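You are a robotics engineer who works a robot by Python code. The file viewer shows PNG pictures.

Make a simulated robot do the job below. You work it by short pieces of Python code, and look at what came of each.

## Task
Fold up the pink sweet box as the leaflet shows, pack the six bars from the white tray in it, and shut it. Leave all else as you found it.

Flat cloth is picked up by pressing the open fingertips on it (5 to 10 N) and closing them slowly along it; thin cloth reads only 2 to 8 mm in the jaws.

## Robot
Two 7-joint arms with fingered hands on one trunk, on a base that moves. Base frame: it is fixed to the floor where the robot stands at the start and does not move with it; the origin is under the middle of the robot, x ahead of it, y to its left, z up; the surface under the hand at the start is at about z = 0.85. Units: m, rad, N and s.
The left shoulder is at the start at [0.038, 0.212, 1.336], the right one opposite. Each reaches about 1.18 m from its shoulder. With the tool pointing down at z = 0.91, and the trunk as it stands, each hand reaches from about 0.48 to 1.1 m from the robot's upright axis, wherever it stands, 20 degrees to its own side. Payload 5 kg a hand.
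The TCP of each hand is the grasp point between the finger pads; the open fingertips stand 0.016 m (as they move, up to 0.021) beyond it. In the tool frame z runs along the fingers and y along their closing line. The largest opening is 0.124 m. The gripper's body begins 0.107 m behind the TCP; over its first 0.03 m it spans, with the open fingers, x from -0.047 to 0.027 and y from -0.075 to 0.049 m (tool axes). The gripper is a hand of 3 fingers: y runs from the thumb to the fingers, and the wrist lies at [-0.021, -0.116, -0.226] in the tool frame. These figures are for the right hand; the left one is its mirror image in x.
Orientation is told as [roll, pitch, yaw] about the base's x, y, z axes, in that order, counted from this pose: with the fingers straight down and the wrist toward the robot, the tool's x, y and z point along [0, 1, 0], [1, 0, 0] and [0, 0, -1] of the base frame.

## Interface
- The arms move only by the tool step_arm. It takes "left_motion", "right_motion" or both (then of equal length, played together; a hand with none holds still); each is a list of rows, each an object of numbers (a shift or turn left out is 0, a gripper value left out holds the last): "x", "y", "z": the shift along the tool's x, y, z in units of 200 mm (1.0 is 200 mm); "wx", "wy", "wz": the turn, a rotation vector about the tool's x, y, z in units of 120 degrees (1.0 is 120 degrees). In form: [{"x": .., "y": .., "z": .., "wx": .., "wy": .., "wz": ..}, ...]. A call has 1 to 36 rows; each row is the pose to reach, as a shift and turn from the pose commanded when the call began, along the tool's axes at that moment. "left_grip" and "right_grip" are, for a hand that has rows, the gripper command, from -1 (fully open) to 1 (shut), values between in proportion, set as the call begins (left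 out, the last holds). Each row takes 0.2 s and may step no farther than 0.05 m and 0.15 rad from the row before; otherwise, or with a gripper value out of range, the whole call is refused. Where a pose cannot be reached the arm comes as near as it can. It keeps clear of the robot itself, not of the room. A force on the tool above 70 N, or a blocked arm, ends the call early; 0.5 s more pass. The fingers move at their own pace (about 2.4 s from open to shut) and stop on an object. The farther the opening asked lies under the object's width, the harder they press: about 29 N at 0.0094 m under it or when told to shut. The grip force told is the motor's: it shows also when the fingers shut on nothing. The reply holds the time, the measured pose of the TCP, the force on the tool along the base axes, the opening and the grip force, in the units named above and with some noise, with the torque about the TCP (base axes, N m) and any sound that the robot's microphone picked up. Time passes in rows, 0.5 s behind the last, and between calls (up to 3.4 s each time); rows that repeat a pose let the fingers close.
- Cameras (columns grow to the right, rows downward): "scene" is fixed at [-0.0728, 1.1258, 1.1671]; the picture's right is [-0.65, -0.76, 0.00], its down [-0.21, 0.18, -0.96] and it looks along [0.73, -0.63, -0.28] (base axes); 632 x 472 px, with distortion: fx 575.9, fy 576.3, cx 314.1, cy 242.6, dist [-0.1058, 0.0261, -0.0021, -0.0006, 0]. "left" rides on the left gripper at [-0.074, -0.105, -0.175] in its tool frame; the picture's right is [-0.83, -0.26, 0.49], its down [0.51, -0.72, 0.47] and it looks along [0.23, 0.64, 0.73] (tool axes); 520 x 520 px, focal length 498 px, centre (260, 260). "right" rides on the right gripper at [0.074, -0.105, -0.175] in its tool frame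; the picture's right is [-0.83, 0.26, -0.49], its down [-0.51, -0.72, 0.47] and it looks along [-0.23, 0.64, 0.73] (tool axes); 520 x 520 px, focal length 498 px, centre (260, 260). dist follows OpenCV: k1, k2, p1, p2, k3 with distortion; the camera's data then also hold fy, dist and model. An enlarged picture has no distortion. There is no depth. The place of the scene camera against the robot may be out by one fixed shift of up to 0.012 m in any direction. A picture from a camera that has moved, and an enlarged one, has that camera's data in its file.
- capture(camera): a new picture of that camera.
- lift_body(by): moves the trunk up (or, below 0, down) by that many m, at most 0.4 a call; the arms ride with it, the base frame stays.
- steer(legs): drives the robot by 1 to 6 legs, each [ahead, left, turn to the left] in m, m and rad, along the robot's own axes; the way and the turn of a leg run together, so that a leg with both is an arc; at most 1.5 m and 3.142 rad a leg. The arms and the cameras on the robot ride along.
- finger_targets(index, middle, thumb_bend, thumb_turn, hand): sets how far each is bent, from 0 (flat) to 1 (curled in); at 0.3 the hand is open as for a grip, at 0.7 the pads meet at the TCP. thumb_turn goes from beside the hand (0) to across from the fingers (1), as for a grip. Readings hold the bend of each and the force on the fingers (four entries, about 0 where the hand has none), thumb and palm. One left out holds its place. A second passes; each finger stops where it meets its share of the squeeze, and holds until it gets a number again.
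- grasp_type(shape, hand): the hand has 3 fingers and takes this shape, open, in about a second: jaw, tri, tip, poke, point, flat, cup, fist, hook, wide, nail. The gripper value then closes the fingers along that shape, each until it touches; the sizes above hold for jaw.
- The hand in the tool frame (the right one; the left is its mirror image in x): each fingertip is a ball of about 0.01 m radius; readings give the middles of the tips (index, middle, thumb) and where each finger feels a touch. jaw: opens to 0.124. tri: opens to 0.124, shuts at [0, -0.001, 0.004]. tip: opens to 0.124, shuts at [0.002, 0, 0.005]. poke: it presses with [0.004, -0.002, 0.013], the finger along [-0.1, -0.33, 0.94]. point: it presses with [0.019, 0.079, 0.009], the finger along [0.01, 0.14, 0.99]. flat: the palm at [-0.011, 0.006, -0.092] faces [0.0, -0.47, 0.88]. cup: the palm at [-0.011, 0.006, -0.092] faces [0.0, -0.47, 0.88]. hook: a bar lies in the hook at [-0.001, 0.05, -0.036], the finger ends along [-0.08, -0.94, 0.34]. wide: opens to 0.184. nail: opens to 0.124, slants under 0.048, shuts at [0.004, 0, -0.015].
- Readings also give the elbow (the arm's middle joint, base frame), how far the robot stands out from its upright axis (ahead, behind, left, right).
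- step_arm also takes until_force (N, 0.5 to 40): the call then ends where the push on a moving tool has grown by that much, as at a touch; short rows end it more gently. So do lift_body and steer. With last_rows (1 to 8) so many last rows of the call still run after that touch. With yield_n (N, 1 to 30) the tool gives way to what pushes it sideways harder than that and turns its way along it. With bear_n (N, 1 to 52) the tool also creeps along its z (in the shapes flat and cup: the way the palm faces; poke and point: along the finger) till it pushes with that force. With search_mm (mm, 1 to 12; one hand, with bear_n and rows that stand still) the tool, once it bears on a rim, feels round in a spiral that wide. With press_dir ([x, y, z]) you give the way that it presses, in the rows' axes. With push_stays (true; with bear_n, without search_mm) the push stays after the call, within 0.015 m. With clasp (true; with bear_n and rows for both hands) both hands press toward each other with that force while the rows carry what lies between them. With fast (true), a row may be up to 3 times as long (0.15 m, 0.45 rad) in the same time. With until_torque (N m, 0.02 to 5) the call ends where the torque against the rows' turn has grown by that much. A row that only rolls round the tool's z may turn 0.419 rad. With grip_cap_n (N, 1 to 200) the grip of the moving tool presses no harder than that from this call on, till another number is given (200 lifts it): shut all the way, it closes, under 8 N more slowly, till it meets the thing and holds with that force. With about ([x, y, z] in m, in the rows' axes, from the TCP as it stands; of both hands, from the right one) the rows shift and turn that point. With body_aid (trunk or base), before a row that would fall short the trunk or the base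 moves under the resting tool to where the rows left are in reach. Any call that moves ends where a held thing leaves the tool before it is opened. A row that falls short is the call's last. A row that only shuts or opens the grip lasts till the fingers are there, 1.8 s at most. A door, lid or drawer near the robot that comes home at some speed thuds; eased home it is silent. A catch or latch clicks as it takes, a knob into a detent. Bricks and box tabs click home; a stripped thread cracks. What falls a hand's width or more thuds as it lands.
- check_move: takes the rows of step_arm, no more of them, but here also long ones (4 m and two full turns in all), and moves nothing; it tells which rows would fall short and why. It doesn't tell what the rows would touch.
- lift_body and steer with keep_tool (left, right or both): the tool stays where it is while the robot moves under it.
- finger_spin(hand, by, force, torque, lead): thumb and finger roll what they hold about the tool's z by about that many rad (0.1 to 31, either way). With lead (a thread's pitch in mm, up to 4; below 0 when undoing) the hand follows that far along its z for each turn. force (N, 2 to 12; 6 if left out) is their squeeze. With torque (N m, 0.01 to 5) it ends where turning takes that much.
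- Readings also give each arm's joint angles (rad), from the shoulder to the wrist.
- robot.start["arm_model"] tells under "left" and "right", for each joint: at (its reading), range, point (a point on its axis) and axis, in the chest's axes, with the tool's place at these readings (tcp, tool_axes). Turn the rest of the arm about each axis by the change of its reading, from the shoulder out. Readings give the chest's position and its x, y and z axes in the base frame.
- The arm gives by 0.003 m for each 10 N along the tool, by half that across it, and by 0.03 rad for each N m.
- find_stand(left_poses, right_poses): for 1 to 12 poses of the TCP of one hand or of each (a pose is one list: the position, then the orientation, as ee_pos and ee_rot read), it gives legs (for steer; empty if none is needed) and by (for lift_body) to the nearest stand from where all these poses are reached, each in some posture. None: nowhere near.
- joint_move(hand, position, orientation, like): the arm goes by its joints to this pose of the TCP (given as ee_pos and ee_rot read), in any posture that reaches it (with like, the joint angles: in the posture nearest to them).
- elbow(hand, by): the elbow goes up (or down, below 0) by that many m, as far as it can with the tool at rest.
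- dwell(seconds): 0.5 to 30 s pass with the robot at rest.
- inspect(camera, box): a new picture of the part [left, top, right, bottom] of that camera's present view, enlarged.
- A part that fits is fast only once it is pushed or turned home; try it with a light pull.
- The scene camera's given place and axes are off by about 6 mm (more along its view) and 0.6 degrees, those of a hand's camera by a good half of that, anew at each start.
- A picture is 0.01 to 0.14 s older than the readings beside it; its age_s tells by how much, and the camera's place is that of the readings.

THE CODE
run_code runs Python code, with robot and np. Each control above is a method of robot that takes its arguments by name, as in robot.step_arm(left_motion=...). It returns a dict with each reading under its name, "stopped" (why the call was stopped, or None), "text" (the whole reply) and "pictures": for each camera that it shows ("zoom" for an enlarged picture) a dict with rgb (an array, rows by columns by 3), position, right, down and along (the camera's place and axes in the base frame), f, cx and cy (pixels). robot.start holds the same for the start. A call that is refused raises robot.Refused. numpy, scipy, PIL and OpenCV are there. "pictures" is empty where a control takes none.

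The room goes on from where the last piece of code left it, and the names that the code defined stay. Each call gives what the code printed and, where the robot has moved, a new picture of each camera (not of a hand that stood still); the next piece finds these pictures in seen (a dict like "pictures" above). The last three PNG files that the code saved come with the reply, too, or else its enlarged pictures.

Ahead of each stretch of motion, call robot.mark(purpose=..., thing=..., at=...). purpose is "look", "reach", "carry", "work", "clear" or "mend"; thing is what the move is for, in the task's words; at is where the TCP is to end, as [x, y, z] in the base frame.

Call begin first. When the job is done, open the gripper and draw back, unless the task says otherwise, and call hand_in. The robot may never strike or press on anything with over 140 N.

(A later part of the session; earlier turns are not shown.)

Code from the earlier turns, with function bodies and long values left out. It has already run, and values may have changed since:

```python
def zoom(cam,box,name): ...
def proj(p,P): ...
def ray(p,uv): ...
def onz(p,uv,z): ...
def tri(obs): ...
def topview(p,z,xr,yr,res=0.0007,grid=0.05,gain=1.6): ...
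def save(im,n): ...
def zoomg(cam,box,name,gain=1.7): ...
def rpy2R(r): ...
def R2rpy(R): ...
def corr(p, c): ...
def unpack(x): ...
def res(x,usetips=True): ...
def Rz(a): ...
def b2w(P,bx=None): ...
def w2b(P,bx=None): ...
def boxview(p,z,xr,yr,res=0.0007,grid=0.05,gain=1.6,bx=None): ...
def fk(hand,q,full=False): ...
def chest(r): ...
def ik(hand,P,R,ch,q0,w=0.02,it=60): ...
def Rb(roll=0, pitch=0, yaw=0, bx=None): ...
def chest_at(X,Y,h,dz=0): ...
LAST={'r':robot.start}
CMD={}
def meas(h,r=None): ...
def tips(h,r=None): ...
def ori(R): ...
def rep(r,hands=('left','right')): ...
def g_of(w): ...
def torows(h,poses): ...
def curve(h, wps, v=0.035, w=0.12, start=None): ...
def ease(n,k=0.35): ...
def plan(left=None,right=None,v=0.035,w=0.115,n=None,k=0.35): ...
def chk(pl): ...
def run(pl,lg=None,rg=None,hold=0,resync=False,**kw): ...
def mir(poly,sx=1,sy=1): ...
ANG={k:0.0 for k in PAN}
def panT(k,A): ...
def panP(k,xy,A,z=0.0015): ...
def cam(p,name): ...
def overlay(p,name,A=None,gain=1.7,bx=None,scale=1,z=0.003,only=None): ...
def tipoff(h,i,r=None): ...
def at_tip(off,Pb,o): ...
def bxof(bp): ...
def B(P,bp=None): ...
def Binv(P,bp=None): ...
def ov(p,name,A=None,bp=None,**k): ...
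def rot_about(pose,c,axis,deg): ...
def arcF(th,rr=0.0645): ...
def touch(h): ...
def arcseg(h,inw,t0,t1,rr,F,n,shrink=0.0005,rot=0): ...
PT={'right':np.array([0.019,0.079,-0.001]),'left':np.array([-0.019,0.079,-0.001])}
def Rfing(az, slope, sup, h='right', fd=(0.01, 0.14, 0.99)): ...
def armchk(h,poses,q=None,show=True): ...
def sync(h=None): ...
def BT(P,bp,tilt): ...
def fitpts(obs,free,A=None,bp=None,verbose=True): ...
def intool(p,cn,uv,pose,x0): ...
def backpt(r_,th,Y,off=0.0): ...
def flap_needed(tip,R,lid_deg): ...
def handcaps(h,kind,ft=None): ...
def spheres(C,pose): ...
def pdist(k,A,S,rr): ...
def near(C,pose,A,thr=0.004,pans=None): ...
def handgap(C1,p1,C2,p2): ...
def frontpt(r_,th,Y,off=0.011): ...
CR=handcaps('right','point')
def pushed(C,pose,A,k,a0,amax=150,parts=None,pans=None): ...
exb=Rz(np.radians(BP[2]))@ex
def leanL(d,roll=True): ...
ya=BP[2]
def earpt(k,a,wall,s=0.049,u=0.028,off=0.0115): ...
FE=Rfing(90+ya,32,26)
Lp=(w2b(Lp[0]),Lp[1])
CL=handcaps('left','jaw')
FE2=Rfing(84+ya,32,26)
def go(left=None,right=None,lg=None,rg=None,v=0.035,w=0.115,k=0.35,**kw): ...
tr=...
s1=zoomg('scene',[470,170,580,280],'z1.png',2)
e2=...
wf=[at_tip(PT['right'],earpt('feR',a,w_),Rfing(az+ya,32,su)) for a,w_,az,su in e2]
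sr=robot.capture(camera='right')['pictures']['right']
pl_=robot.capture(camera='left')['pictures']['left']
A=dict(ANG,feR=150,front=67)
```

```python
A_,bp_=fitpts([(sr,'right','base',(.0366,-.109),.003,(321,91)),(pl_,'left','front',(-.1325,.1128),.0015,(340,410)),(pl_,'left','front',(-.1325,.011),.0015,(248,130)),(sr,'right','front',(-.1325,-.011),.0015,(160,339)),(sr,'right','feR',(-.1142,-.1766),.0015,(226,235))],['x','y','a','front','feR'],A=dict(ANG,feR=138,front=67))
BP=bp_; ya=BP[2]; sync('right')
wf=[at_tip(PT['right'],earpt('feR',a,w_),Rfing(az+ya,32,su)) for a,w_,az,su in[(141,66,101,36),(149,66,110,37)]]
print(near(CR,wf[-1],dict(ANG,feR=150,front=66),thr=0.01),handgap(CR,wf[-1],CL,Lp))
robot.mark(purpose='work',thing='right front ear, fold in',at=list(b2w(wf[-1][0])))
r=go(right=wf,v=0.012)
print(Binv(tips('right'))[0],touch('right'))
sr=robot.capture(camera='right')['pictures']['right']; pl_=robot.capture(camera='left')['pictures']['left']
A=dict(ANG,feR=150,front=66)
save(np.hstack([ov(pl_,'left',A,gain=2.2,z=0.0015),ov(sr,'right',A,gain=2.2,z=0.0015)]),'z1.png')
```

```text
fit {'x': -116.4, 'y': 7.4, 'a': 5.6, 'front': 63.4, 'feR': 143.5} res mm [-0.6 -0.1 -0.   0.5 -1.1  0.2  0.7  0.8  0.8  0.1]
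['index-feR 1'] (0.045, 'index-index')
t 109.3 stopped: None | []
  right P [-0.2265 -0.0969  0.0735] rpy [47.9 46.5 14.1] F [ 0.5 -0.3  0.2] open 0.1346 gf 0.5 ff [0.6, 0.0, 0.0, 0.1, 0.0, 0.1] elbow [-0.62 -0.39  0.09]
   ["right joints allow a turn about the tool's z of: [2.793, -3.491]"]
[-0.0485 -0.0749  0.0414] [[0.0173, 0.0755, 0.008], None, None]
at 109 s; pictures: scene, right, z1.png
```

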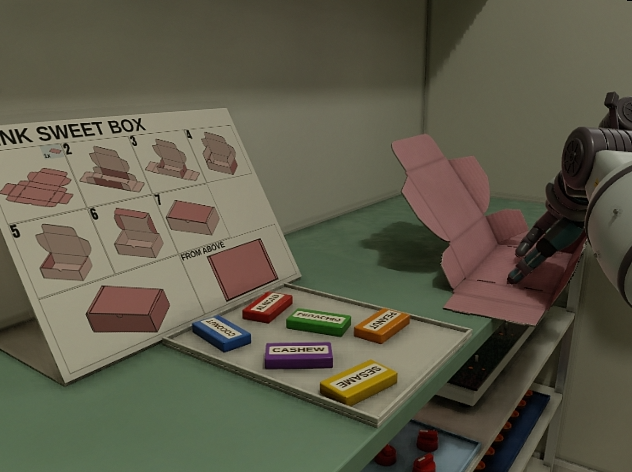

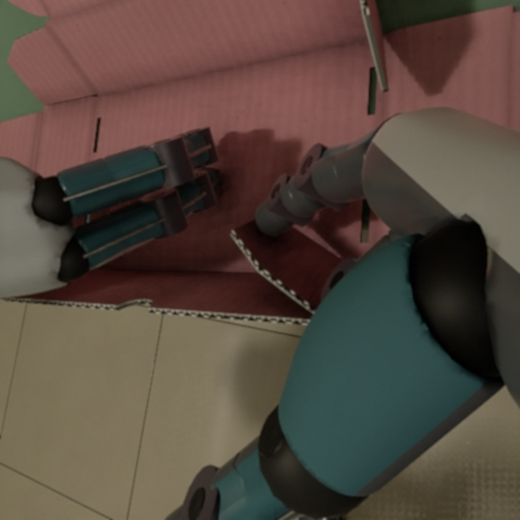

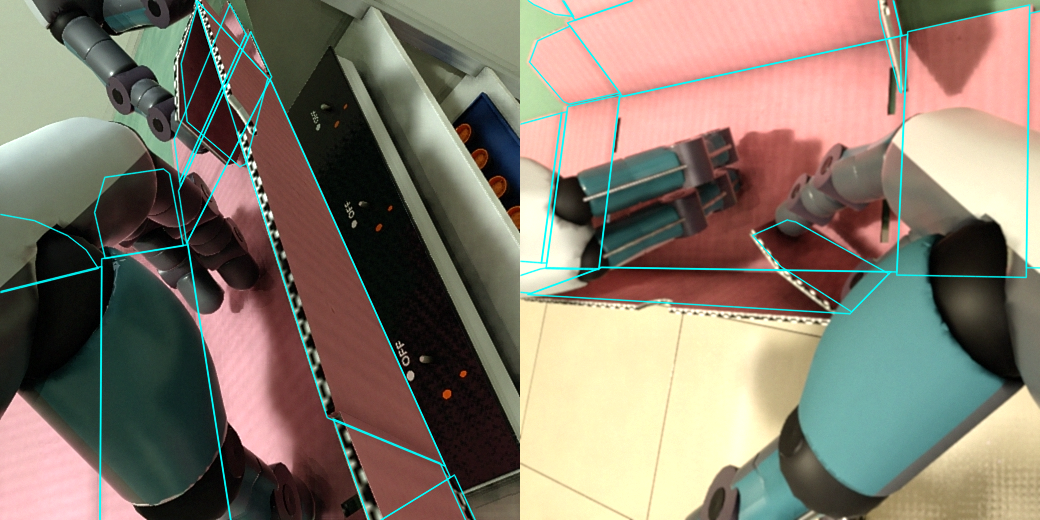

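```python
ANG.update(feR=80,front=64); sync('right')
def Rtool(az,slope,sup,h='right'): return Rfing(az,slope,sup,h,fd=(0,0,1))
RW=Rtool(90+ya,33,0)
tr=[at_tip(PT['right'],earpt('feR',a,65,s=s_),Rfing(az+ya,32,su)) for a,s_,az,su in[(122,0.05,106,36),(92,0.052,102,32),(68,0.056,98,26)]]+[(B([-0.055,-0.185,0.065]),Rtool(94+ya,32,12)),(B([0.0,-0.185,0.075]),RW)]
pl=plan(right=tr,v=0.028)
print([near(CR,(w2b(p[0]),p[1]),ANG) for p in pl['right']])
robot.mark(purpose='reach',thing='front and back walls, to hold them upright',at=list(b2w(tr[-1][0])))
r=go(right=tr,v=0.028)
r=robot.grasp_type(shape='wide',hand='right'); LAST['r']=r
print(r['right_fingertips'],r['right_bend'],r['right_opening'],Binv(tips('right')))
s1=zoomg('scene',[450,130,600,280],'z1.png',2.2)
```

```text
[['index-feR -11'], ['index-feR -6'], [], [], [], [], []]
t 111.2 stopped: None | []
  right P [-0.0956 -0.1779  0.0737] rpy [56.3  9.4 10.9] F [-0.5 -1.1 -0.3] open 0.1345 gf 0.1 ff [0.0, 0.1, 0.1, 0.1, 0.1, 0.0] elbow [-0.62 -0.35  0.06]
   ["right joints allow a turn about the tool's z of: [2.967, -2.967]"]
[[0.0092, 0.1007, -0.0186], [-0.0147, 0.098, -0.0165], [0.0005, -0.1025, -0.0188]] [0.15, 0.18, 0.0, 1.0] 0.1829 [[ 0.1032 -0.1964  0.0912]
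 [ 0.1004 -0.2078  0.0701]
 [-0.1    -0.2021  0.0851]]
at 112 s; pictures: scene, right, z1.png
```

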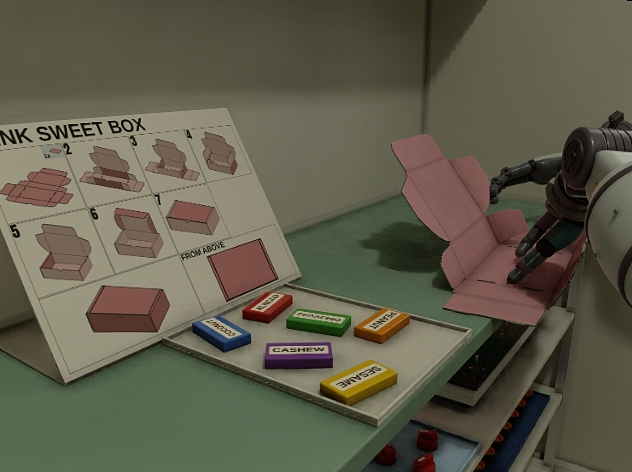

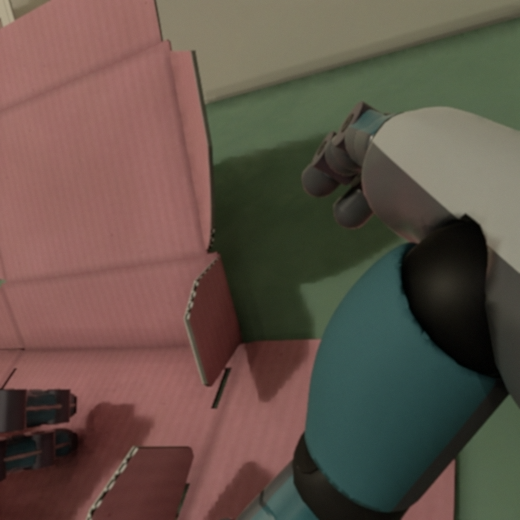

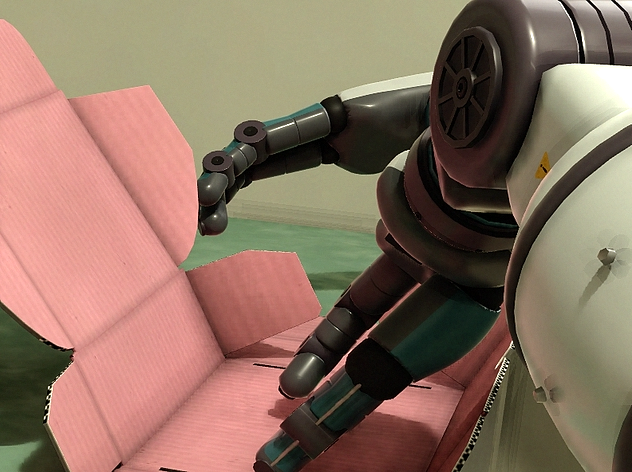

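```python
pn=meas('right'); sr=seen['right']
for n,uv,x0 in[('iDIP',(216,161),0.019),('iPIP',(250,131),0.019),('iMCP',(335,108),0.012),('itip',(212,188),0.009)]: print(n,intool(s1,'scene',uv,pn,x0))
A_,bp_=fitpts([(sr,'right','base',(.0366,-.109),.003,(221.5,388)),(sr,'right','beR',(.1142,-.1766),.0015,(187,319)),(sr,'right','beR',(.076,-.1766),.0015,(205,382)),(sr,'right','feR',(-.1142,-.1766),.0015,(134,448)),(sr,'right','feR',(-.076,-.1766),.0015,(190,449)),(sr,'right','lid',(.267,-.105),.003,(169,41)),(sr,'right','dustR',(.2413,-.158),.003,(192,52)),
(s1,'scene','beR',(.1142,-.1766),.0015,(296,252)),(s1,'scene','dustR',(.2413,-.158),.003,(148,86)),(s1,'scene','beL',(.1142,.1766),.003,(47,422)),(s1,'scene','base',(.0366,-.109),.003,(277,369))],['x','y','a','back','lid','beR','front','feR','dustR'])
save(ov(sr,'right',A_,bp=bp_),'z1.png')
```

```text
iDIP [ 0.019   0.0999 -0.0381]
iPIP [ 0.019   0.085  -0.0697]
iMCP [ 0.012   0.0381 -0.1059]
itip [ 0.009   0.0995 -0.0227]
fit {'x': -118.3, 'y': 8.1, 'a': 5.2, 'back': 60.5, 'lid': -8.1, 'beR': 78.0, 'front': 63.9, 'feR': 75.8, 'dustR': 41.2} res mm [ 0.1 -0.4 -0.1 -0.1  0.2  1.   0.6  0.4 -0.4 -0.7  0.1  1.6  0.3  1.7 -1.3  0.7  0.2 -0.4 -0.1  0.   0.4 -0.7]
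at 112 s; pictures: z1.png
```

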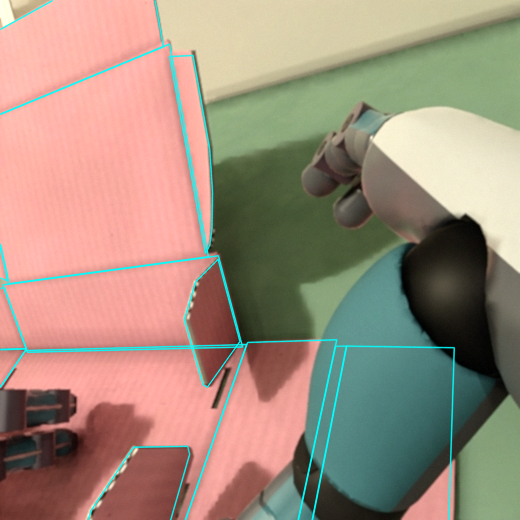

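```python
BP=bp_; ya=BP[2]; ANG.update({k:A_[k] for k in('back','lid','beR','front','feR','dustR')})
def widecaps(u,h='right'):
    s=np.array([1,1,1.]) if h=='right' else np.array([-1,1,1.]); C=handcaps('right','x',ft=[[0.009,0.07,0],[-0.016,0.07,0],[0,-0.07,0]])
    mix=lambda a,b_:[(1-u)*np.array(p)+u*np.array(q) for p,q in zip(a,b_)]
    I=mix([(0.009,0.1007,-0.0186),(0.009,0.1,-0.039),(0.009,0.085,-0.07),(0.009,0.04,-0.105)],[(0.009,0.082,-0.003),(0.009,0.081,-0.024),(0.009,0.072,-0.056),(0.009,0.04,-0.105)])
    T=mix([(0,-0.1025,-0.019),(0,-0.087,-0.045),(0,-0.068,-0.073),(0,-0.025,-0.115)],[(0,-0.083,-0.003),(0,-0.079,-0.033),(0,-0.067,-0.064),(0,-0.025,-0.115)])
    M=[p+np.array([-0.024,-0.002,0.002]) for p in I]
    for n,p,rr in(('index',I,(0.0095,0.0115,0.0115)),('middle',M,(0.0095,0.0115,0.0115)),('thumb',T,(0.0105,0.0125,0.019))): C[n]=[(p[i],p[i+1],rr[i]) for i in range(3)]
    return {k:[(np.array(a)*s,np.array(b_)*s,r_) for a,b_,r_ in v] for k,v in C.items()}
W0=widecaps(0); W1=widecaps(1); IW=tipoff('right',0)
ww=[at_tip(IW,B(p),Rtool(az+ya,22,0)) for p,az in[((0.124,-0.15,0.056),106),((0.122,-0.09,0.046),108),((0.10,-0.087,0.046),108),((0.084,-0.086,0.046),104),((0.083,-0.086,0.046),96),((0.083,-0.086,0.046),88)]]
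Lp=meas('left'); Lp=(w2b(Lp[0]),Lp[1])
for p in ww:
    a=pushed(W0,p,ANG,'back',60,amax=110,parts=['index','middle'],pans=['back']); print(a,Binv(p[0]),near(W0,p,dict(ANG,back=a),thr=0.006),near(CL,Lp,dict(ANG,back=a),pans=['lid','back']))
fin=at_tip((0.009,0.082,-0.003),B((0.082,-0.086,0.046)),Rtool(88+ya,22,0))
print(Binv(fin[0]),near(W1,fin,dict(ANG,back=90,front=90),thr=0.006),handgap(W1,fin,CL,Lp),near(CL,Lp,dict(ANG,front=92),thr=0.02,pans=['front','feL']))
armchk('right',[ww[1],ww[-1],fin]);
```

```text
60 [ 0.0234 -0.1645  0.0405] [] ['index-table 4', 'thumb-table 3']
60 [ 0.022  -0.108   0.0305] [] ['index-table 4', 'thumb-table 3']
70 [-0.     -0.105   0.0305] ['index-back 1', 'index-lid 3', 'index-beR 2', 'index-dustR 3'] ['index-table 4', 'thumb-table 3']
87 [-0.017  -0.097   0.0305] ['index-back 1', 'index-lid 5', 'index-beR 2', 'middle-back 3', 'middle-beR 4'] ['index-table 4', 'thumb-table 3']
92 [-0.0186 -0.0828  0.0305] ['index-back 0', 'index-lid 6', 'index-beR 1', 'middle-back 1', 'middle-beR 2'] ['index-table 4', 'thumb-table 3']
99 [-0.0172 -0.0687  0.0305] ['index-back 2', 'index-beR 3', 'middle-back 0', 'middle-beR 1', 'thumb-front -7', 'thumb-feR -7'] ['index-table 4', 'thumb-table 3']
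[ 0.     -0.0837  0.0365] ['index-back -5', 'index-lid 2', 'index-beR -4', 'index-dustR 4', 'middle-back -4', 'middle-beR -4', 'thumb-front -4', 'thumb-feR -3'] (0.063, 'thumb-index') ['index-front 3', 'index-table 4', 'middle-table 14', 'thumb-front 0', 'thumb-feL 5', 'thumb-table 3']
right [-0.087 -0.097  0.031] err 0.000 0.000 marg 0.73 [ 0.51  0.5  -0.12  1.5   1.73 -1.28 -0.03] elbow [-0.55 -0.36  0.08] wrist [-0.11 -0.34  0.1 ]
right [-0.129 -0.062  0.031] err 0.000 0.000 marg 0.66 [ 0.22  0.48 -0.07  1.85  1.5  -0.88  0.25] elbow [-0.67 -0.35  0.06] wrist [-0.23 -0.29  0.1 ]
right [-0.111 -0.075  0.037] err 0.000 0.000 marg 0.70 [ 0.26  0.49 -0.06  1.81  1.52 -0.9   0.24] elbow [-0.65 -0.35  0.06] wrist [-0.21 -0.3   0.1 ]
at 112 s; pictures: none, as the robot has not moved
```

```python
sync('right')
ww=[at_tip(IW,B(p),Rtool(az+ya,22,0)) for p,az in[((0.124,-0.15,0.058),104),((0.122,-0.097,0.046),108),((0.10,-0.092,0.046),108),((0.085,-0.091,0.046),104),((0.084,-0.091,0.046),98),((0.084,-0.091,0.046),92)]]
for p in ww[-2:]:
    a=pushed(W0,p,ANG,'back',60,amax=110,parts=['index','middle'],pans=['back']); print(a,Binv(p[0]),near(W0,p,dict(ANG,back=a),thr=0.008))
robot.mark(purpose='reach',thing='front and back walls, to hold them upright',at=list(b2w(ww[-1][0])))
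r=go(right=ww,v=0.018,w=0.08)
print(Binv(tips('right')),touch('right'))
s1=zoomg('scene',[420,110,620,340],'z1.png',2.2)
```

```text
88 [-0.0176 -0.0913  0.0305] ['index-back 0', 'index-lid 6', 'index-beR 1', 'index-dustR 8', 'middle-back 2', 'middle-beR 3']
91 [-0.0171 -0.0807  0.0305] ['index-back 0', 'index-lid 7', 'index-beR 1', 'middle-back 1', 'middle-beR 2', 'thumb-front 3', 'thumb-feR 2']
t 115.0 stopped: None | []
  right P [-0.1296 -0.076   0.0324] rpy [67.4 16.9 18.5] F [ 2.2 -5.6  0.4] open 0.1837 gf 0.0 ff [3.9, 0.0, 0.0, 0.0, 3.5, 0.0] elbow [-0.65 -0.27  0.03]
   ["right joints allow a turn about the tool's z of: [2.967, -2.967]"]
[[ 0.0837 -0.0952  0.0477]
 [ 0.0837 -0.1021  0.0249]
 [-0.1231 -0.105   0.0385]] [[0.0116, 0.0854, -0.044], None, [0.0031, -0.066, -0.0343]]
at 115 s; pictures: scene, right, z1.png
```

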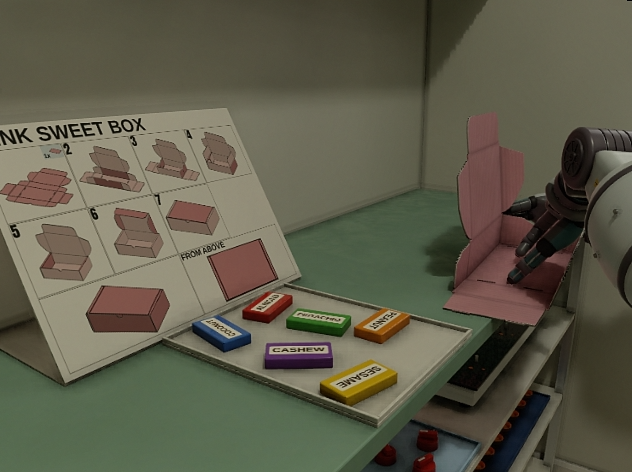

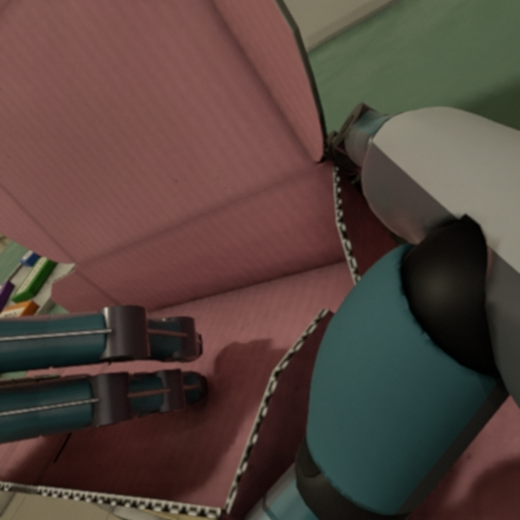

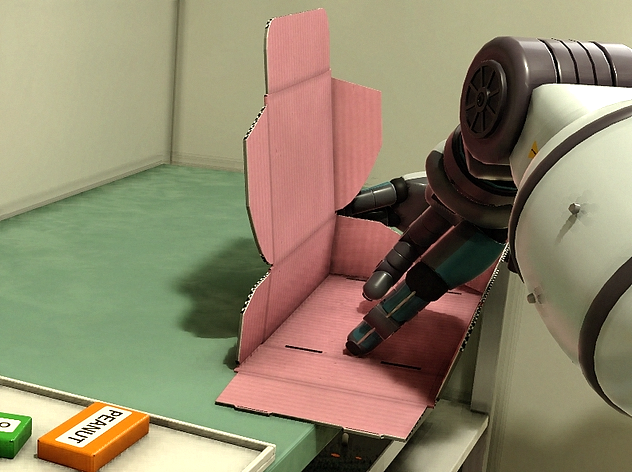

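```python
def wg(w): return w*0.124/0.184     # opening in the wide shape, for run()
sync('right'); Pr=Binv(w2b(CMD['right'][0])); print(Pr)
robot.mark(purpose='work',thing='front and back walls, hold them upright',at=list(b2w(B([-0.005,-0.083,0.034]))))
r=run(plan(right=[(B([-0.006,-0.083,0.034]),Rtool(91+ya,22,0))],n=3),rg=wg(0.160),hold=1,grip_cap_n=12)
print(Binv(tips('right')),r['right_fingertips'],touch('right'))
s1=zoomg('scene',[420,110,620,340],'z1.png',2.2)
pl_=robot.capture(camera='left')['pictures']['left']; sr=robot.capture(camera='right')['pictures']['right']
A=dict(ANG,front=80,back=86)
save(np.hstack([ov(pl_,'left',A,gain=2.2,z=0.0015),ov(sr,'right',A,gain=2.2,z=0.0015)]),'z2.png')
```

```text
[-0.0191 -0.0811  0.0321]
t 116.3 stopped: None | []
  right P [-0.1172 -0.0744  0.0335] rpy [67.  16.2 17.5] F [-0.9 -2.8 -1. ] open 0.1777 gf 5.2 ff [0.9, 0.0, 0.0, 0.1, 3.9, 0.0] elbow [-0.64 -0.28  0.03]
   ["right joints allow a turn about the tool's z of: [2.967, -2.967]"]
[[ 0.0922 -0.0915  0.0478]
 [ 0.0908 -0.0984  0.0244]
 [-0.1056 -0.1008  0.0388]] [[0.0086, 0.0982, -0.0164], [-0.0156, 0.0966, -0.014], [-0.0009, -0.0998, -0.0166]] [[0.0124, 0.0803, -0.0429], None, [0.0005, -0.0635, -0.0336]]
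at 116 s; pictures: scene, right, z1.png, z2.png
```

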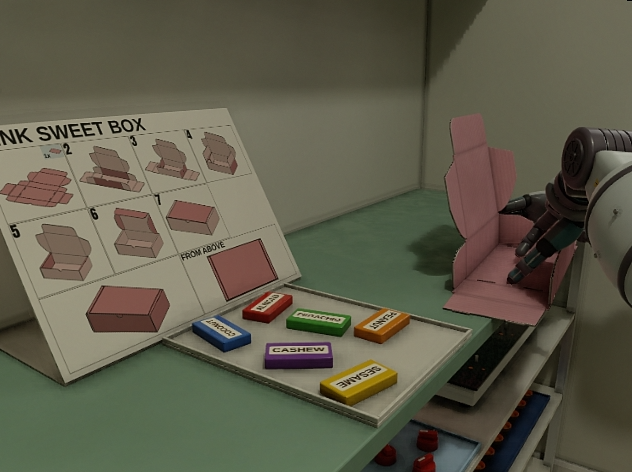

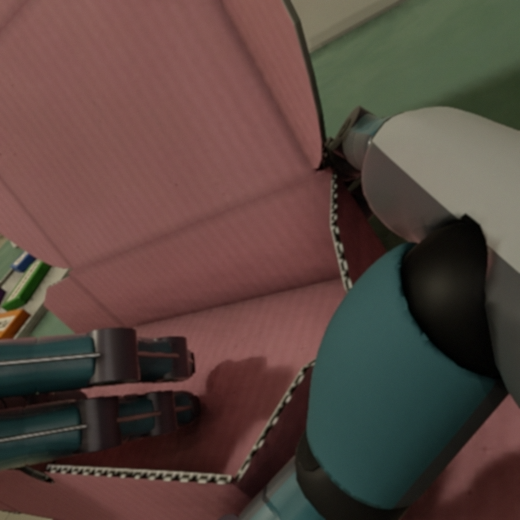

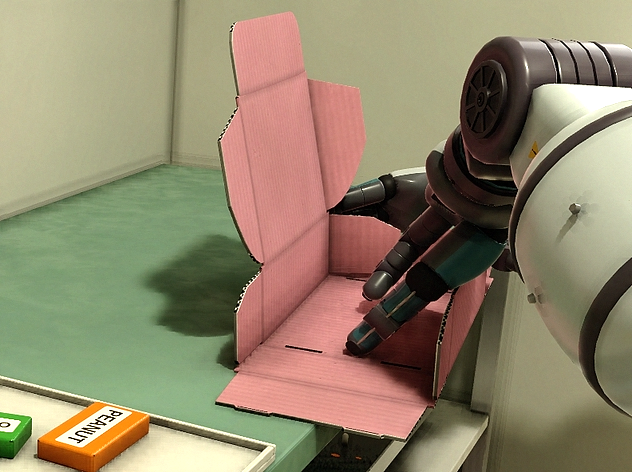

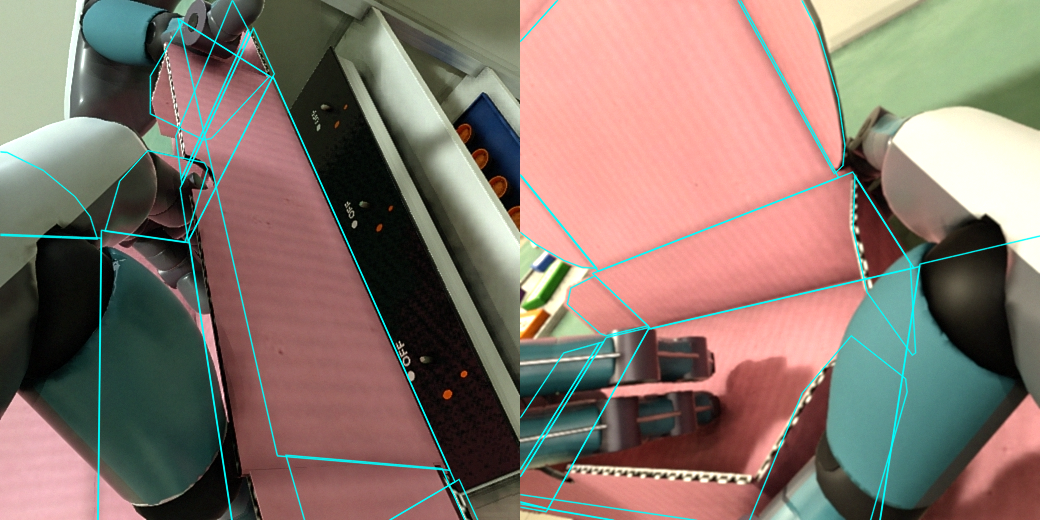

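```python
P,R=CMD['right']
r=run({'right':[(P-R[:,2]*0.008*u-exb*0.002*u,R) for u in(0.25,0.5,0.75,1,1,1)]},rg=wg(0.166))
print(Binv(tips('right')),r['right_fingertips'],touch('right'))
s1=zoomg('scene',[420,110,620,340],'z1.png',2.2)
pl_=robot.capture(camera='left')['pictures']['left']; sr=robot.capture(camera='right')['pictures']['right']
A=dict(ANG,front=88,back=88)
save(np.hstack([ov(pl_,'left',A,gain=2.2,z=0.0015),ov(sr,'right',A,gain=2.2,z=0.0015)]),'z2.png')
```

```text
t 117.8 stopped: None | []
  right P [-0.1176 -0.0814  0.0368] rpy [66.9 16.  17.3] F [-0.4 -0.2  0.5] open 0.1726 gf 4.9 ff [1.1, 0.0, 0.0, 0.1, 1.8, 0.1] elbow [-0.64 -0.28  0.03]
   ["right joints allow a turn about the tool's z of: [2.967, -2.967]"]
[[ 0.086  -0.0963  0.0492]
 [ 0.0862 -0.103   0.0255]
 [-0.1023 -0.1045  0.0423]] [[0.0079, 0.0931, -0.0136], [-0.0166, 0.0931, -0.0109], [0.0002, -0.0953, -0.0138]] [[0.0117, 0.0799, -0.0359], None, [0.001, -0.0619, -0.0274]]
at 118 s; pictures: scene, right, z1.png, z2.png
```

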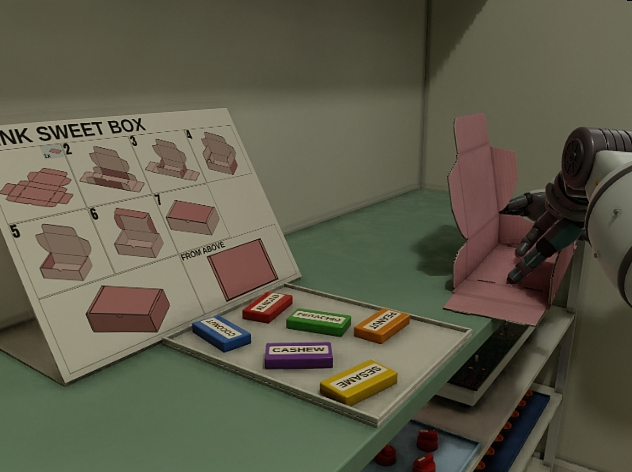

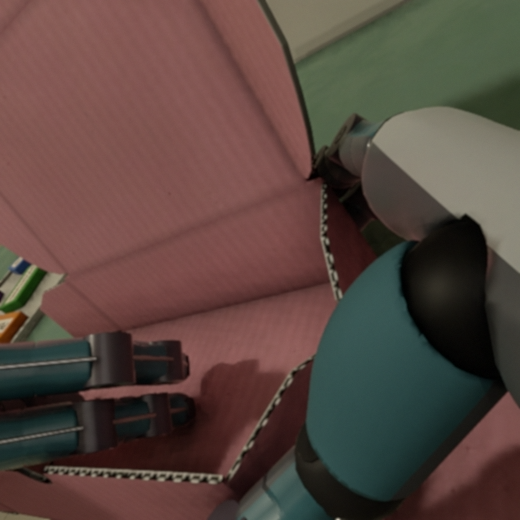

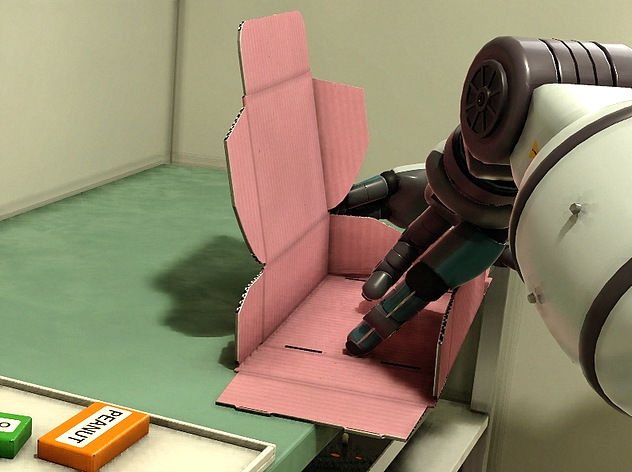

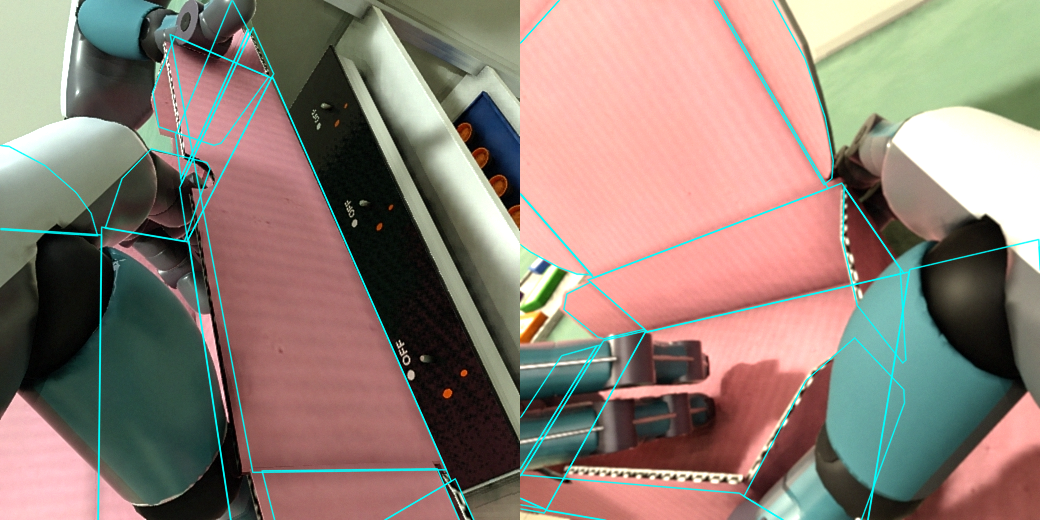

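```python
ANG.update(front=90,back=87); sync('left'); Pl=Binv(w2b(CMD['left'][0])); print(Pl,ori(CMD['left'][1]))
FL=Rfing(-90+ya,32,26,'left')
lw=[(B([-0.012,0.044,0.032]),Rb(0,-22,-90+ya)),(B([-0.008,0.05,0.07]),Rb(0,-12,-88+ya)),(B([-0.01,0.10,0.11]),Rb(-10,-5,-70+ya)),(B([-0.012,0.185,0.105]),Rb(-33,3,-40+ya))]
pl=plan(left=lw,v=0.033)
print([near(CL,(w2b(p[0]),p[1]),ANG,thr=0.003) for p in pl['left']],ori(FL))
```

```text
[-0.0087  0.0417  0.0139] [  0.5 -32.3 -82.6]
[['thumb-base 3'], [], [], [], [], [], [], [], [], [], [], [], []] [-61.1   6.2  23.3]
at 118 s; pictures: none, as the robot has not moved
```

```python
lw[-1]=(B([-0.012,0.185,0.105]),Rb(-35,3,-25)); lw[-2]=(B([-0.01,0.10,0.11]),Rb(-12,-5,-62))
robot.mark(purpose='reach',thing='left back ear',at=list(b2w(B([0.02,0.16,0.045]))))
r=go(left=lw,lg=0.10,v=0.033)
print('R',r['right_finger forces'],touch('right'),r['right_opening'])
r=robot.finger_targets(hand='left',index=0.28,middle=1.0,thumb_bend=0.36,thumb_turn=0.95); LAST['r']=r
print(r['left_fingertips'],r['left_bend'])
s1=zoomg('scene',[420,110,620,340],'z1.png',2.2)
pl_=robot.capture(camera='left')['pictures']['left']; sr=robot.capture(camera='right')['pictures']['right']
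save(np.hstack([ov(pl_,'left',gain=2.2,z=0.0015),ov(sr,'right',gain=2.2,z=0.0015)]),'z2.png')
```

```text
t 121.4 stopped: None | []
  left P [-0.1453  0.1904  0.0986] rpy [-34.8   3.7 -25.3] F [ 0.2  0.5 -0.8] open 0.1002 gf 0.0 ff [0.0, 0.0, 0.1, 0.1, 0.0, 0.1] elbow [-0.61  0.52  0.06]
   ["left joints allow a turn about the tool's z of: [3.491, -2.443]"]
R [0.7, 0.0, 0.0, 0.0, 1.1, 0.1] [[0.0121, 0.0792, -0.0308], None, [0.0011, -0.0639, -0.0235]] 0.1698
[[-0.0089, 0.0705, 0.0035], [0.0141, 0.0075, -0.0098], [-0.0091, -0.0651, 0.0046]] [0.3, 0.74, 0.36, 0.94]
at 123 s; pictures: scene, left, z1.png, z2.png
```

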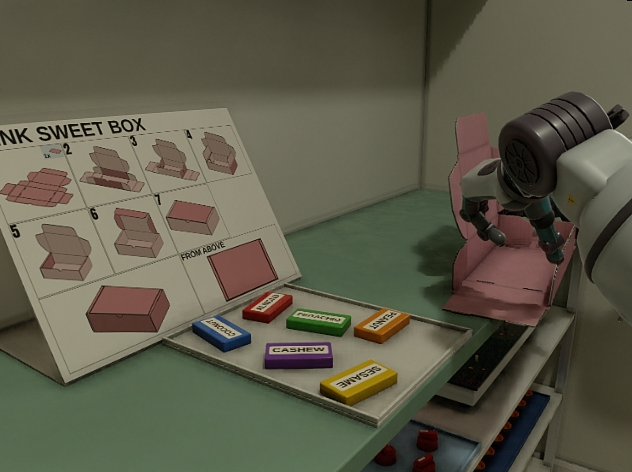

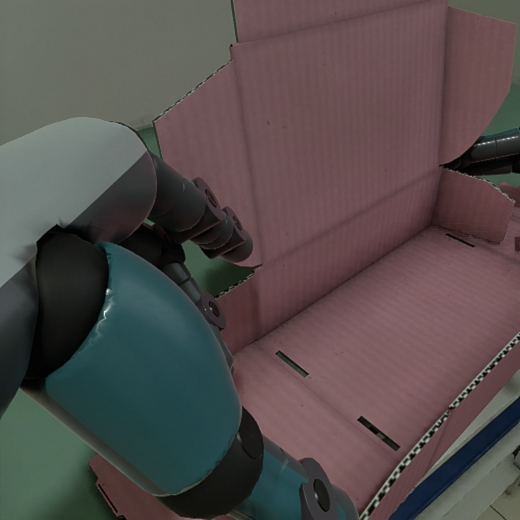

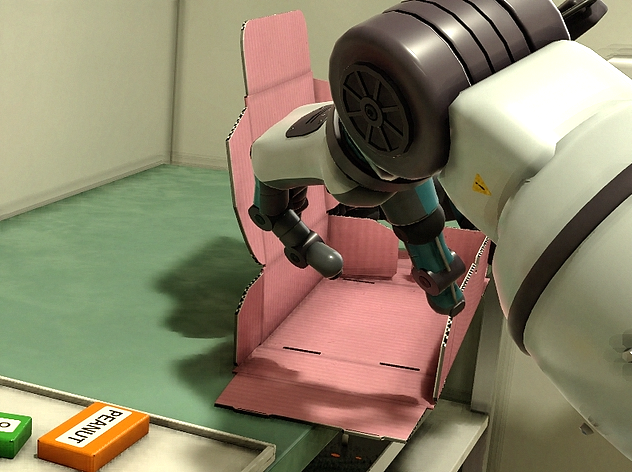

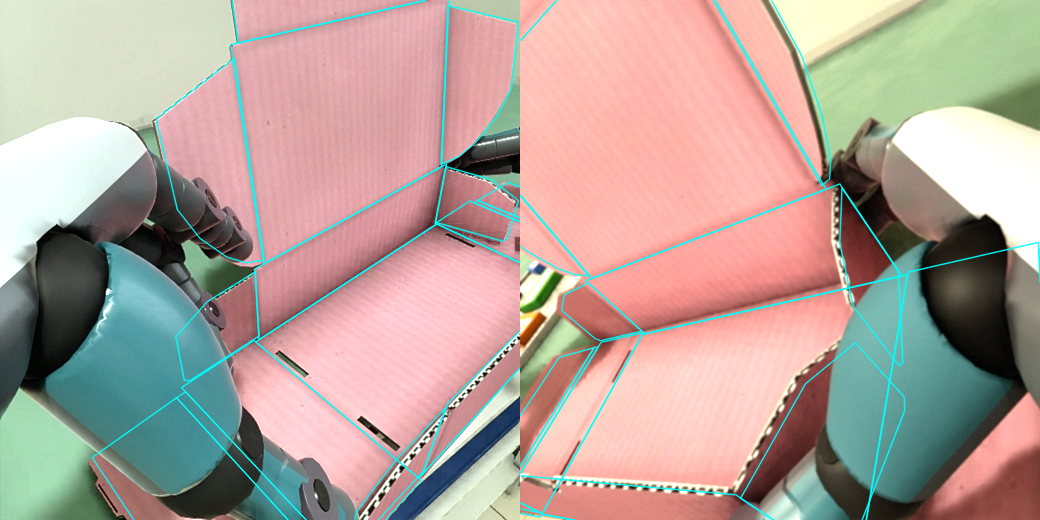

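```python
r=LAST['r']; rep(r); print(Binv(tips('right')),r['right_bend'],r['chest position'])
A_,bp_=fitpts([(pl_,'left','base',(.0366,.109),.003,(292.5,363.5)),(pl_,'left','base',(-.0366,.109),.003,(379,433)),(pl_,'left','base',(.0366,-.109),.003,(461,241)),(pl_,'left','dustL',(.2413,.158),.003,(156,121)),(pl_,'left','lid',(.267,.105),.003,(231,45)),(pl_,'left','back',(.1325,.1128),.003,(255,267)),(pl_,'left','dustR',(.2413,-.158),.003,(517,22)),(pl_,'left','front',(-.1325,.011),.0015,(449,409)),
(s1,'scene','innerL',(.0634,.246),.003,(215,401)),(s1,'scene','innerL',(-.0634,.246),.003,(404,440)),(sr,'right','front',(-.1325,-.1128),.0015,(214,491))],['x','y','a','back','lid','front','dustR'])
z=zoomg('left',[400,110,520,280],'z1.png',2.2)
```

```text
t 122.7 stopped: None | []
  left P [-0.1457  0.1904  0.0987] rpy [-34.8   3.7 -25.3] F [ 0.8  0.1 -0.8] open 0.1208 gf 0.0 ff [0.1, 0.0, 0.0, 0.0, 0.0, 0.0] elbow [-0.61  0.51  0.06]
  right P [-0.1154 -0.0809  0.0369] rpy [66.9 16.1 17.3] F [ 0.8 -0.5  1. ] open 0.1698 gf 5.0 ff [0.8, 0.0, 0.1, 0.1, 1.0, 0.0] elbow [-0.64 -0.28  0.03]
[[ 0.0869 -0.0938  0.0499]
 [ 0.0865 -0.1013  0.0255]
 [-0.0988 -0.1031  0.0421]] [0.21, 0.21, 0.0, 1.0] [-0.1808, 0.1888, 1.3405]
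fit {'x': -119.1, 'y': 10.0, 'a': 5.2, 'back': 87.0, 'lid': -7.6, 'front': 91.7, 'dustR': 37.0} res mm [ -0.1  -0.5  -0.4   0.1   1.6  -0.5  -0.2  -0.3   0.1   0.1  -0.5   2.6  -0.    0.3  52.8 -59.5  -0.9   1.    0.5   0.2  -0.5  -0.5]
at 123 s; pictures: z1.png
```

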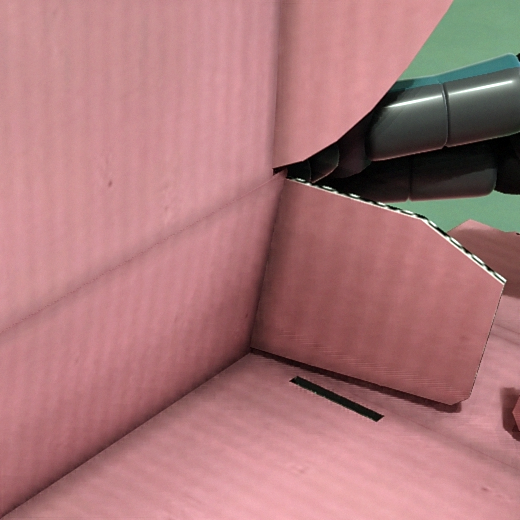

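```python
BP=bp_; ya=BP[2]; ANG.update(back=89,front=91,lid=-7.6,dustR=38); sync()
PT['left']=np.array([-0.009,0.074,0.002])
FDL=(0.0,0.0,1.0)
def RL(az,sl_,su): return Rfing(-az+ya,sl_,su,'left',fd=(0.0,0.06,1.0))
CLp=handcaps('left','point',ft=[PT['left'],[0.014,-0.008,-0.07],[-0.009,-0.063,0.0046]])
lw=[at_tip(PT['left'],B(p),RL(az,sl_,su)) for p,az,sl_,su in[((0.07,0.205,0.065),84,38,20),((0.094,0.198,0.038),90,30,26),((0.093,0.163,0.03),90,30,26)]]
pl=plan(left=lw,v=0.025); pl['right']=[CMD['right']]*len(pl['left'])
print([near(CLp,(w2b(p[0]),p[1]),ANG,thr=0.003) for p in pl['left']])
e1=[0,20,45,70,95,120,142,160]
wb=[at_tip(PT['left'],earpt('beL',a,89),RL(90 if a<100 else 86,30,26)) for a in e1]
for p,a in zip(wb,e1): print(a,Binv(earpt('beL',a,89)),near(CLp,p,dict(ANG,beL=a),thr=0.006))
armchk('left',[lw[-1],wb[-1]]); c=chk(pl)
```

```text
[[], [], [], [], [], [], [], [], [], [], [], []]
0 [0.081  0.1615 0.0293] ['index-beL -1']
20 [0.0635 0.1625 0.0296] ['index-beL 1']
45 [0.043  0.1553 0.03  ] ['index-beL 1']
70 [0.0274 0.1401 0.0302] ['index-beL 1']
95 [0.0197 0.1197 0.0304] ['index-beL 1', 'middle-feL 4']
120 [0.0213 0.098  0.0303] ['index-beL 0', 'middle-feL -1']
142 [0.0303 0.081  0.0302] ['index-beL 1', 'middle-feL 6']
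160 [0.0419 0.0704 0.03  ] ['index-beL 0']
left [-0.111  0.168  0.054] err 0.000 0.000 marg 0.45 [ 0.32  0.44 -0.18  2.06  0.82 -1.14  1.22] elbow [-0.62  0.49  0.05] wrist [-0.23  0.35  0.19]
left [-0.152  0.066  0.054] err 0.000 0.000 marg 0.34 [ 0.3   0.37 -0.39  2.18  0.5  -1.12  1.49] elbow [-0.63  0.45  0.03] wrist [-0.28  0.24  0.19]
CHECK every row is in reach
left fingertips at the last pose, as now bent (base frame): [[0.425, 0.441, 0.881], [0.357, 0.43, 0.896], [0.317, 0.379, 0.937]]
right fingertips at the last pose, as now bent (base frame): [[0.506, 0.194, 0.9], [0.507, 0.187, 0.876], [0.332, 0.126, 0.892]]
at 123 s; pictures: scene
```

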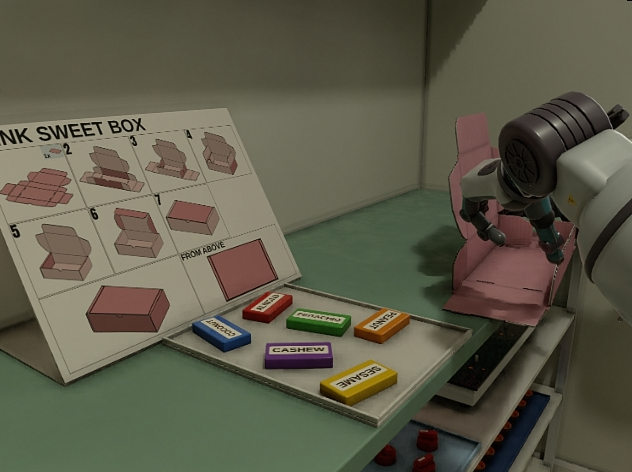

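```python
lw=[at_tip(PT['left'],B(p),RL(az,sl_,su)) for p,az,sl_,su in[((0.07,0.205,0.065),84,38,25),((0.094,0.198,0.038),90,30,34),((0.094,0.163,0.03),90,30,36)]]
pl=plan(left=lw,v=0.025); pl['right']=[CMD['right']]*len(pl['left'])
robot.mark(purpose='reach',thing='left back ear',at=list(b2w(lw[-1][0])))
r=run(pl,rg=wg(0.158),grip_cap_n=9)
print(r['left_fingertips'],r['left_bend'],Binv(tips('left')),touch('left')); print(Binv(tips('right')),touch('right'))
```

```text
t 126.5 stopped: None | []
  left P [-0.104   0.1663  0.0668] rpy [-62.   -4.2  42.1] F [-0.1  0.  -0.3] open 0.124 gf 0.1 ff [0.1, 0.1, 0.1, 0.0, 0.1, 0.1] elbow [-0.61  0.38  0.02]
  right P [-0.1182 -0.0807  0.037 ] rpy [67.  15.8 17.1] F [ 0.8 -0.1 -0.5] open 0.1663 gf 5.1 ff [0.4, 0.0, 0.0, 0.0, 0.2, 0.1] elbow [-0.64 -0.28  0.03]
   ["left joints allow a turn about the tool's z of: [4.014, -1.745]", "right joints allow a turn about the tool's z of: [2.967, -2.967]"]
[[-0.0092, 0.0737, 0.003], [0.0143, -0.0195, -0.0563], [-0.0091, -0.0651, 0.0046]] [0.28, 0.94, 0.37, 0.96] [[ 0.094   0.1658  0.0324]
 [ 0.0075  0.205   0.0936]
 [-0.0184  0.1308  0.106 ]] None
[[ 0.0824 -0.0941  0.0494]
 [ 0.0838 -0.103   0.0258]
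 [-0.0979 -0.1008  0.0403]] [[0.0135, 0.0793, -0.0263], None, [0.0029, -0.0756, -0.0124]]
at 127 s; pictures: scene, right, left
```

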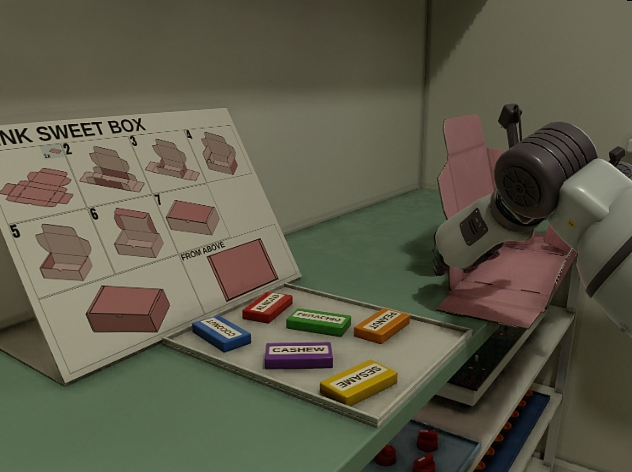

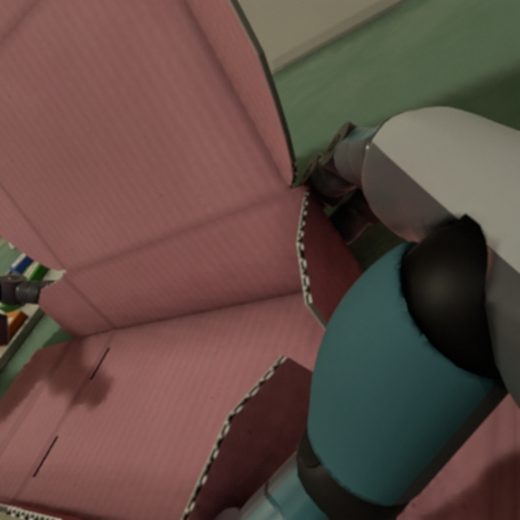

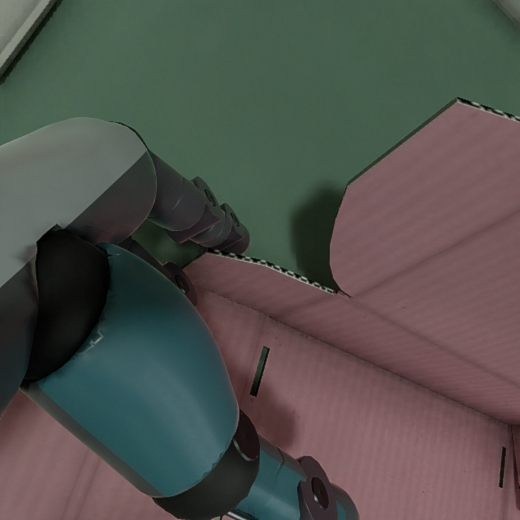

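```python
sl,sr=seen['left'],seen['right']
s1=zoomg('scene',[420,110,620,340],'z1.png',2.2)
A_,bp_=fitpts([(sl,'left','base',(.0366,.109),.003,(260,371)),(sl,'left','base',(.0366,-.109),.003,(502,467)),(sl,'left','dustL',(.2413,.158),.003,(459,99)),(sl,'left','dustL',(.192,.158),.003,(348,186)),(sl,'left','back',(.1325,.1128),.003,(337,293)),
(sr,'right','base',(.0366,.109),.003,(100,364)),(sr,'right','base',(-.0366,.109),.003,(46,456)),(sr,'right','back',(.1325,-.1128),.003,(303,187)),(sr,'right','feR',(-.1142,-.1766),.0015,(285,357)),(sr,'right','feR',(-.1274,-.1518),.0015,(229,420)),(sr,'right','beR',(.1142,-.1766),.0015,(309,305))],['x','y','a','back','lid','front','feR','beR'])
save(np.hstack([ov(sl,'left',A_,bp=bp_,gain=2.2,z=0.0015),ov(sr,'right',A_,bp=bp_,gain=2.2,z=0.0015)]),'z2.png')
print(Binv(tips('right'),bp_),Binv(tips('left'),bp_),LAST['r']['right_bend'])
print(LAST['r']['text'])
```

```text
fit {'x': -122.7, 'y': 15.9, 'a': 3.3, 'back': 82.8, 'lid': -8.7, 'front': 79.7, 'feR': 79.0, 'beR': 78.2} res mm [ 0.  -0.4 -0.8 -0.7 -0.8  0.2  0.  -0.2 -0.5 -0.5  1.9  0.5  1.5  1.5  2.5  1.3 -0.6  1.8  1.3 -0.2  0.   0.1]
[[ 0.0886 -0.0975  0.0494]
 [ 0.0903 -0.1064  0.0258]
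 [-0.0913 -0.1101  0.0403]] [[ 0.0919  0.1626  0.0324]
 [ 0.0042  0.199   0.0936]
 [-0.0193  0.124   0.106 ]] [0.22, 0.22, 0.0, 1.0]
clock: 126.5
left_ee_pos: [0.3707, 0.4124, 0.9169]
left_ee_rot: [-0.983, 0.566, 0.624]
left_force: [-0.1, 0.0, -0.3]
left_wrist_torque: [0.02, 0.01, 0.02]
left_opening: 0.124
left_gripper_force: 0.1
left_shape: fingers
left_bend: [0.28, 0.94, 0.37, 0.96]
left_finger forces: [0.1, 0.1, 0.1, 0.0, 0.1, 0.1]
left_fingertips: [[-0.0092, 0.0737, 0.003], [0.0143, -0.0195, -0.0563], [-0.0091, -0.0651, 0.0046]]
left_joint angles: [0.347, 0.201, -0.031, 2.075, 0.689, -1.445, 1.229]
left_elbow: [-0.1711, 0.5037, 0.8703]
right_ee_pos: [0.4161, 0.1692, 0.8871]
right_ee_rot: [1.185, 0.001, 0.357]
right_force: [0.8, 0.1, -0.5]
right_wrist_torque: [-0.01, 0.03, 0.0]
right_opening: 0.1663
right_gripper_force: 5.1
right_shape: wide
right_bend: [0.22, 0.22, 0.0, 1.0]
right_finger forces: [0.4, 0.0, 0.0, 0.0, 0.2, 0.1]
right_fingertips: [[0.0093, 0.0896, -0.0101], [-0.0159, 0.0908, -0.0095], [-0.0001, -0.0908, -0.0088]]
right_touch: [[0.0135, 0.0793, -0.0263], -, [0.0029, -0.0756, -0.0124]]
right_joint angles: [0.281, 0.314, 0.106, 1.792, 1.435, -1.166, 0.18]
right_elbow: [-0.0445, -0.1517, 0.8792]
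left joints allow a turn about the tool's z of: [4.014, -1.745]
right joints allow a turn about the tool's z of: [2.967, -2.967]
trunk travel left (down, up): [-0.519, 0.045]
robot x, y, heading: [-0.2034, 0.184, 0.234]
stands out: [0.712, 0.26, 0.388, 0.483]
chest position: [-0.1811, 0.1897, 1.3392]
chest axes: [[0.933, 0.2233, -0.2822], [-0.2328, 0.9725, 0.0], [0.2744, 0.0657, 0.9594]]
at 127 s; pictures: z1.png, z2.png
```

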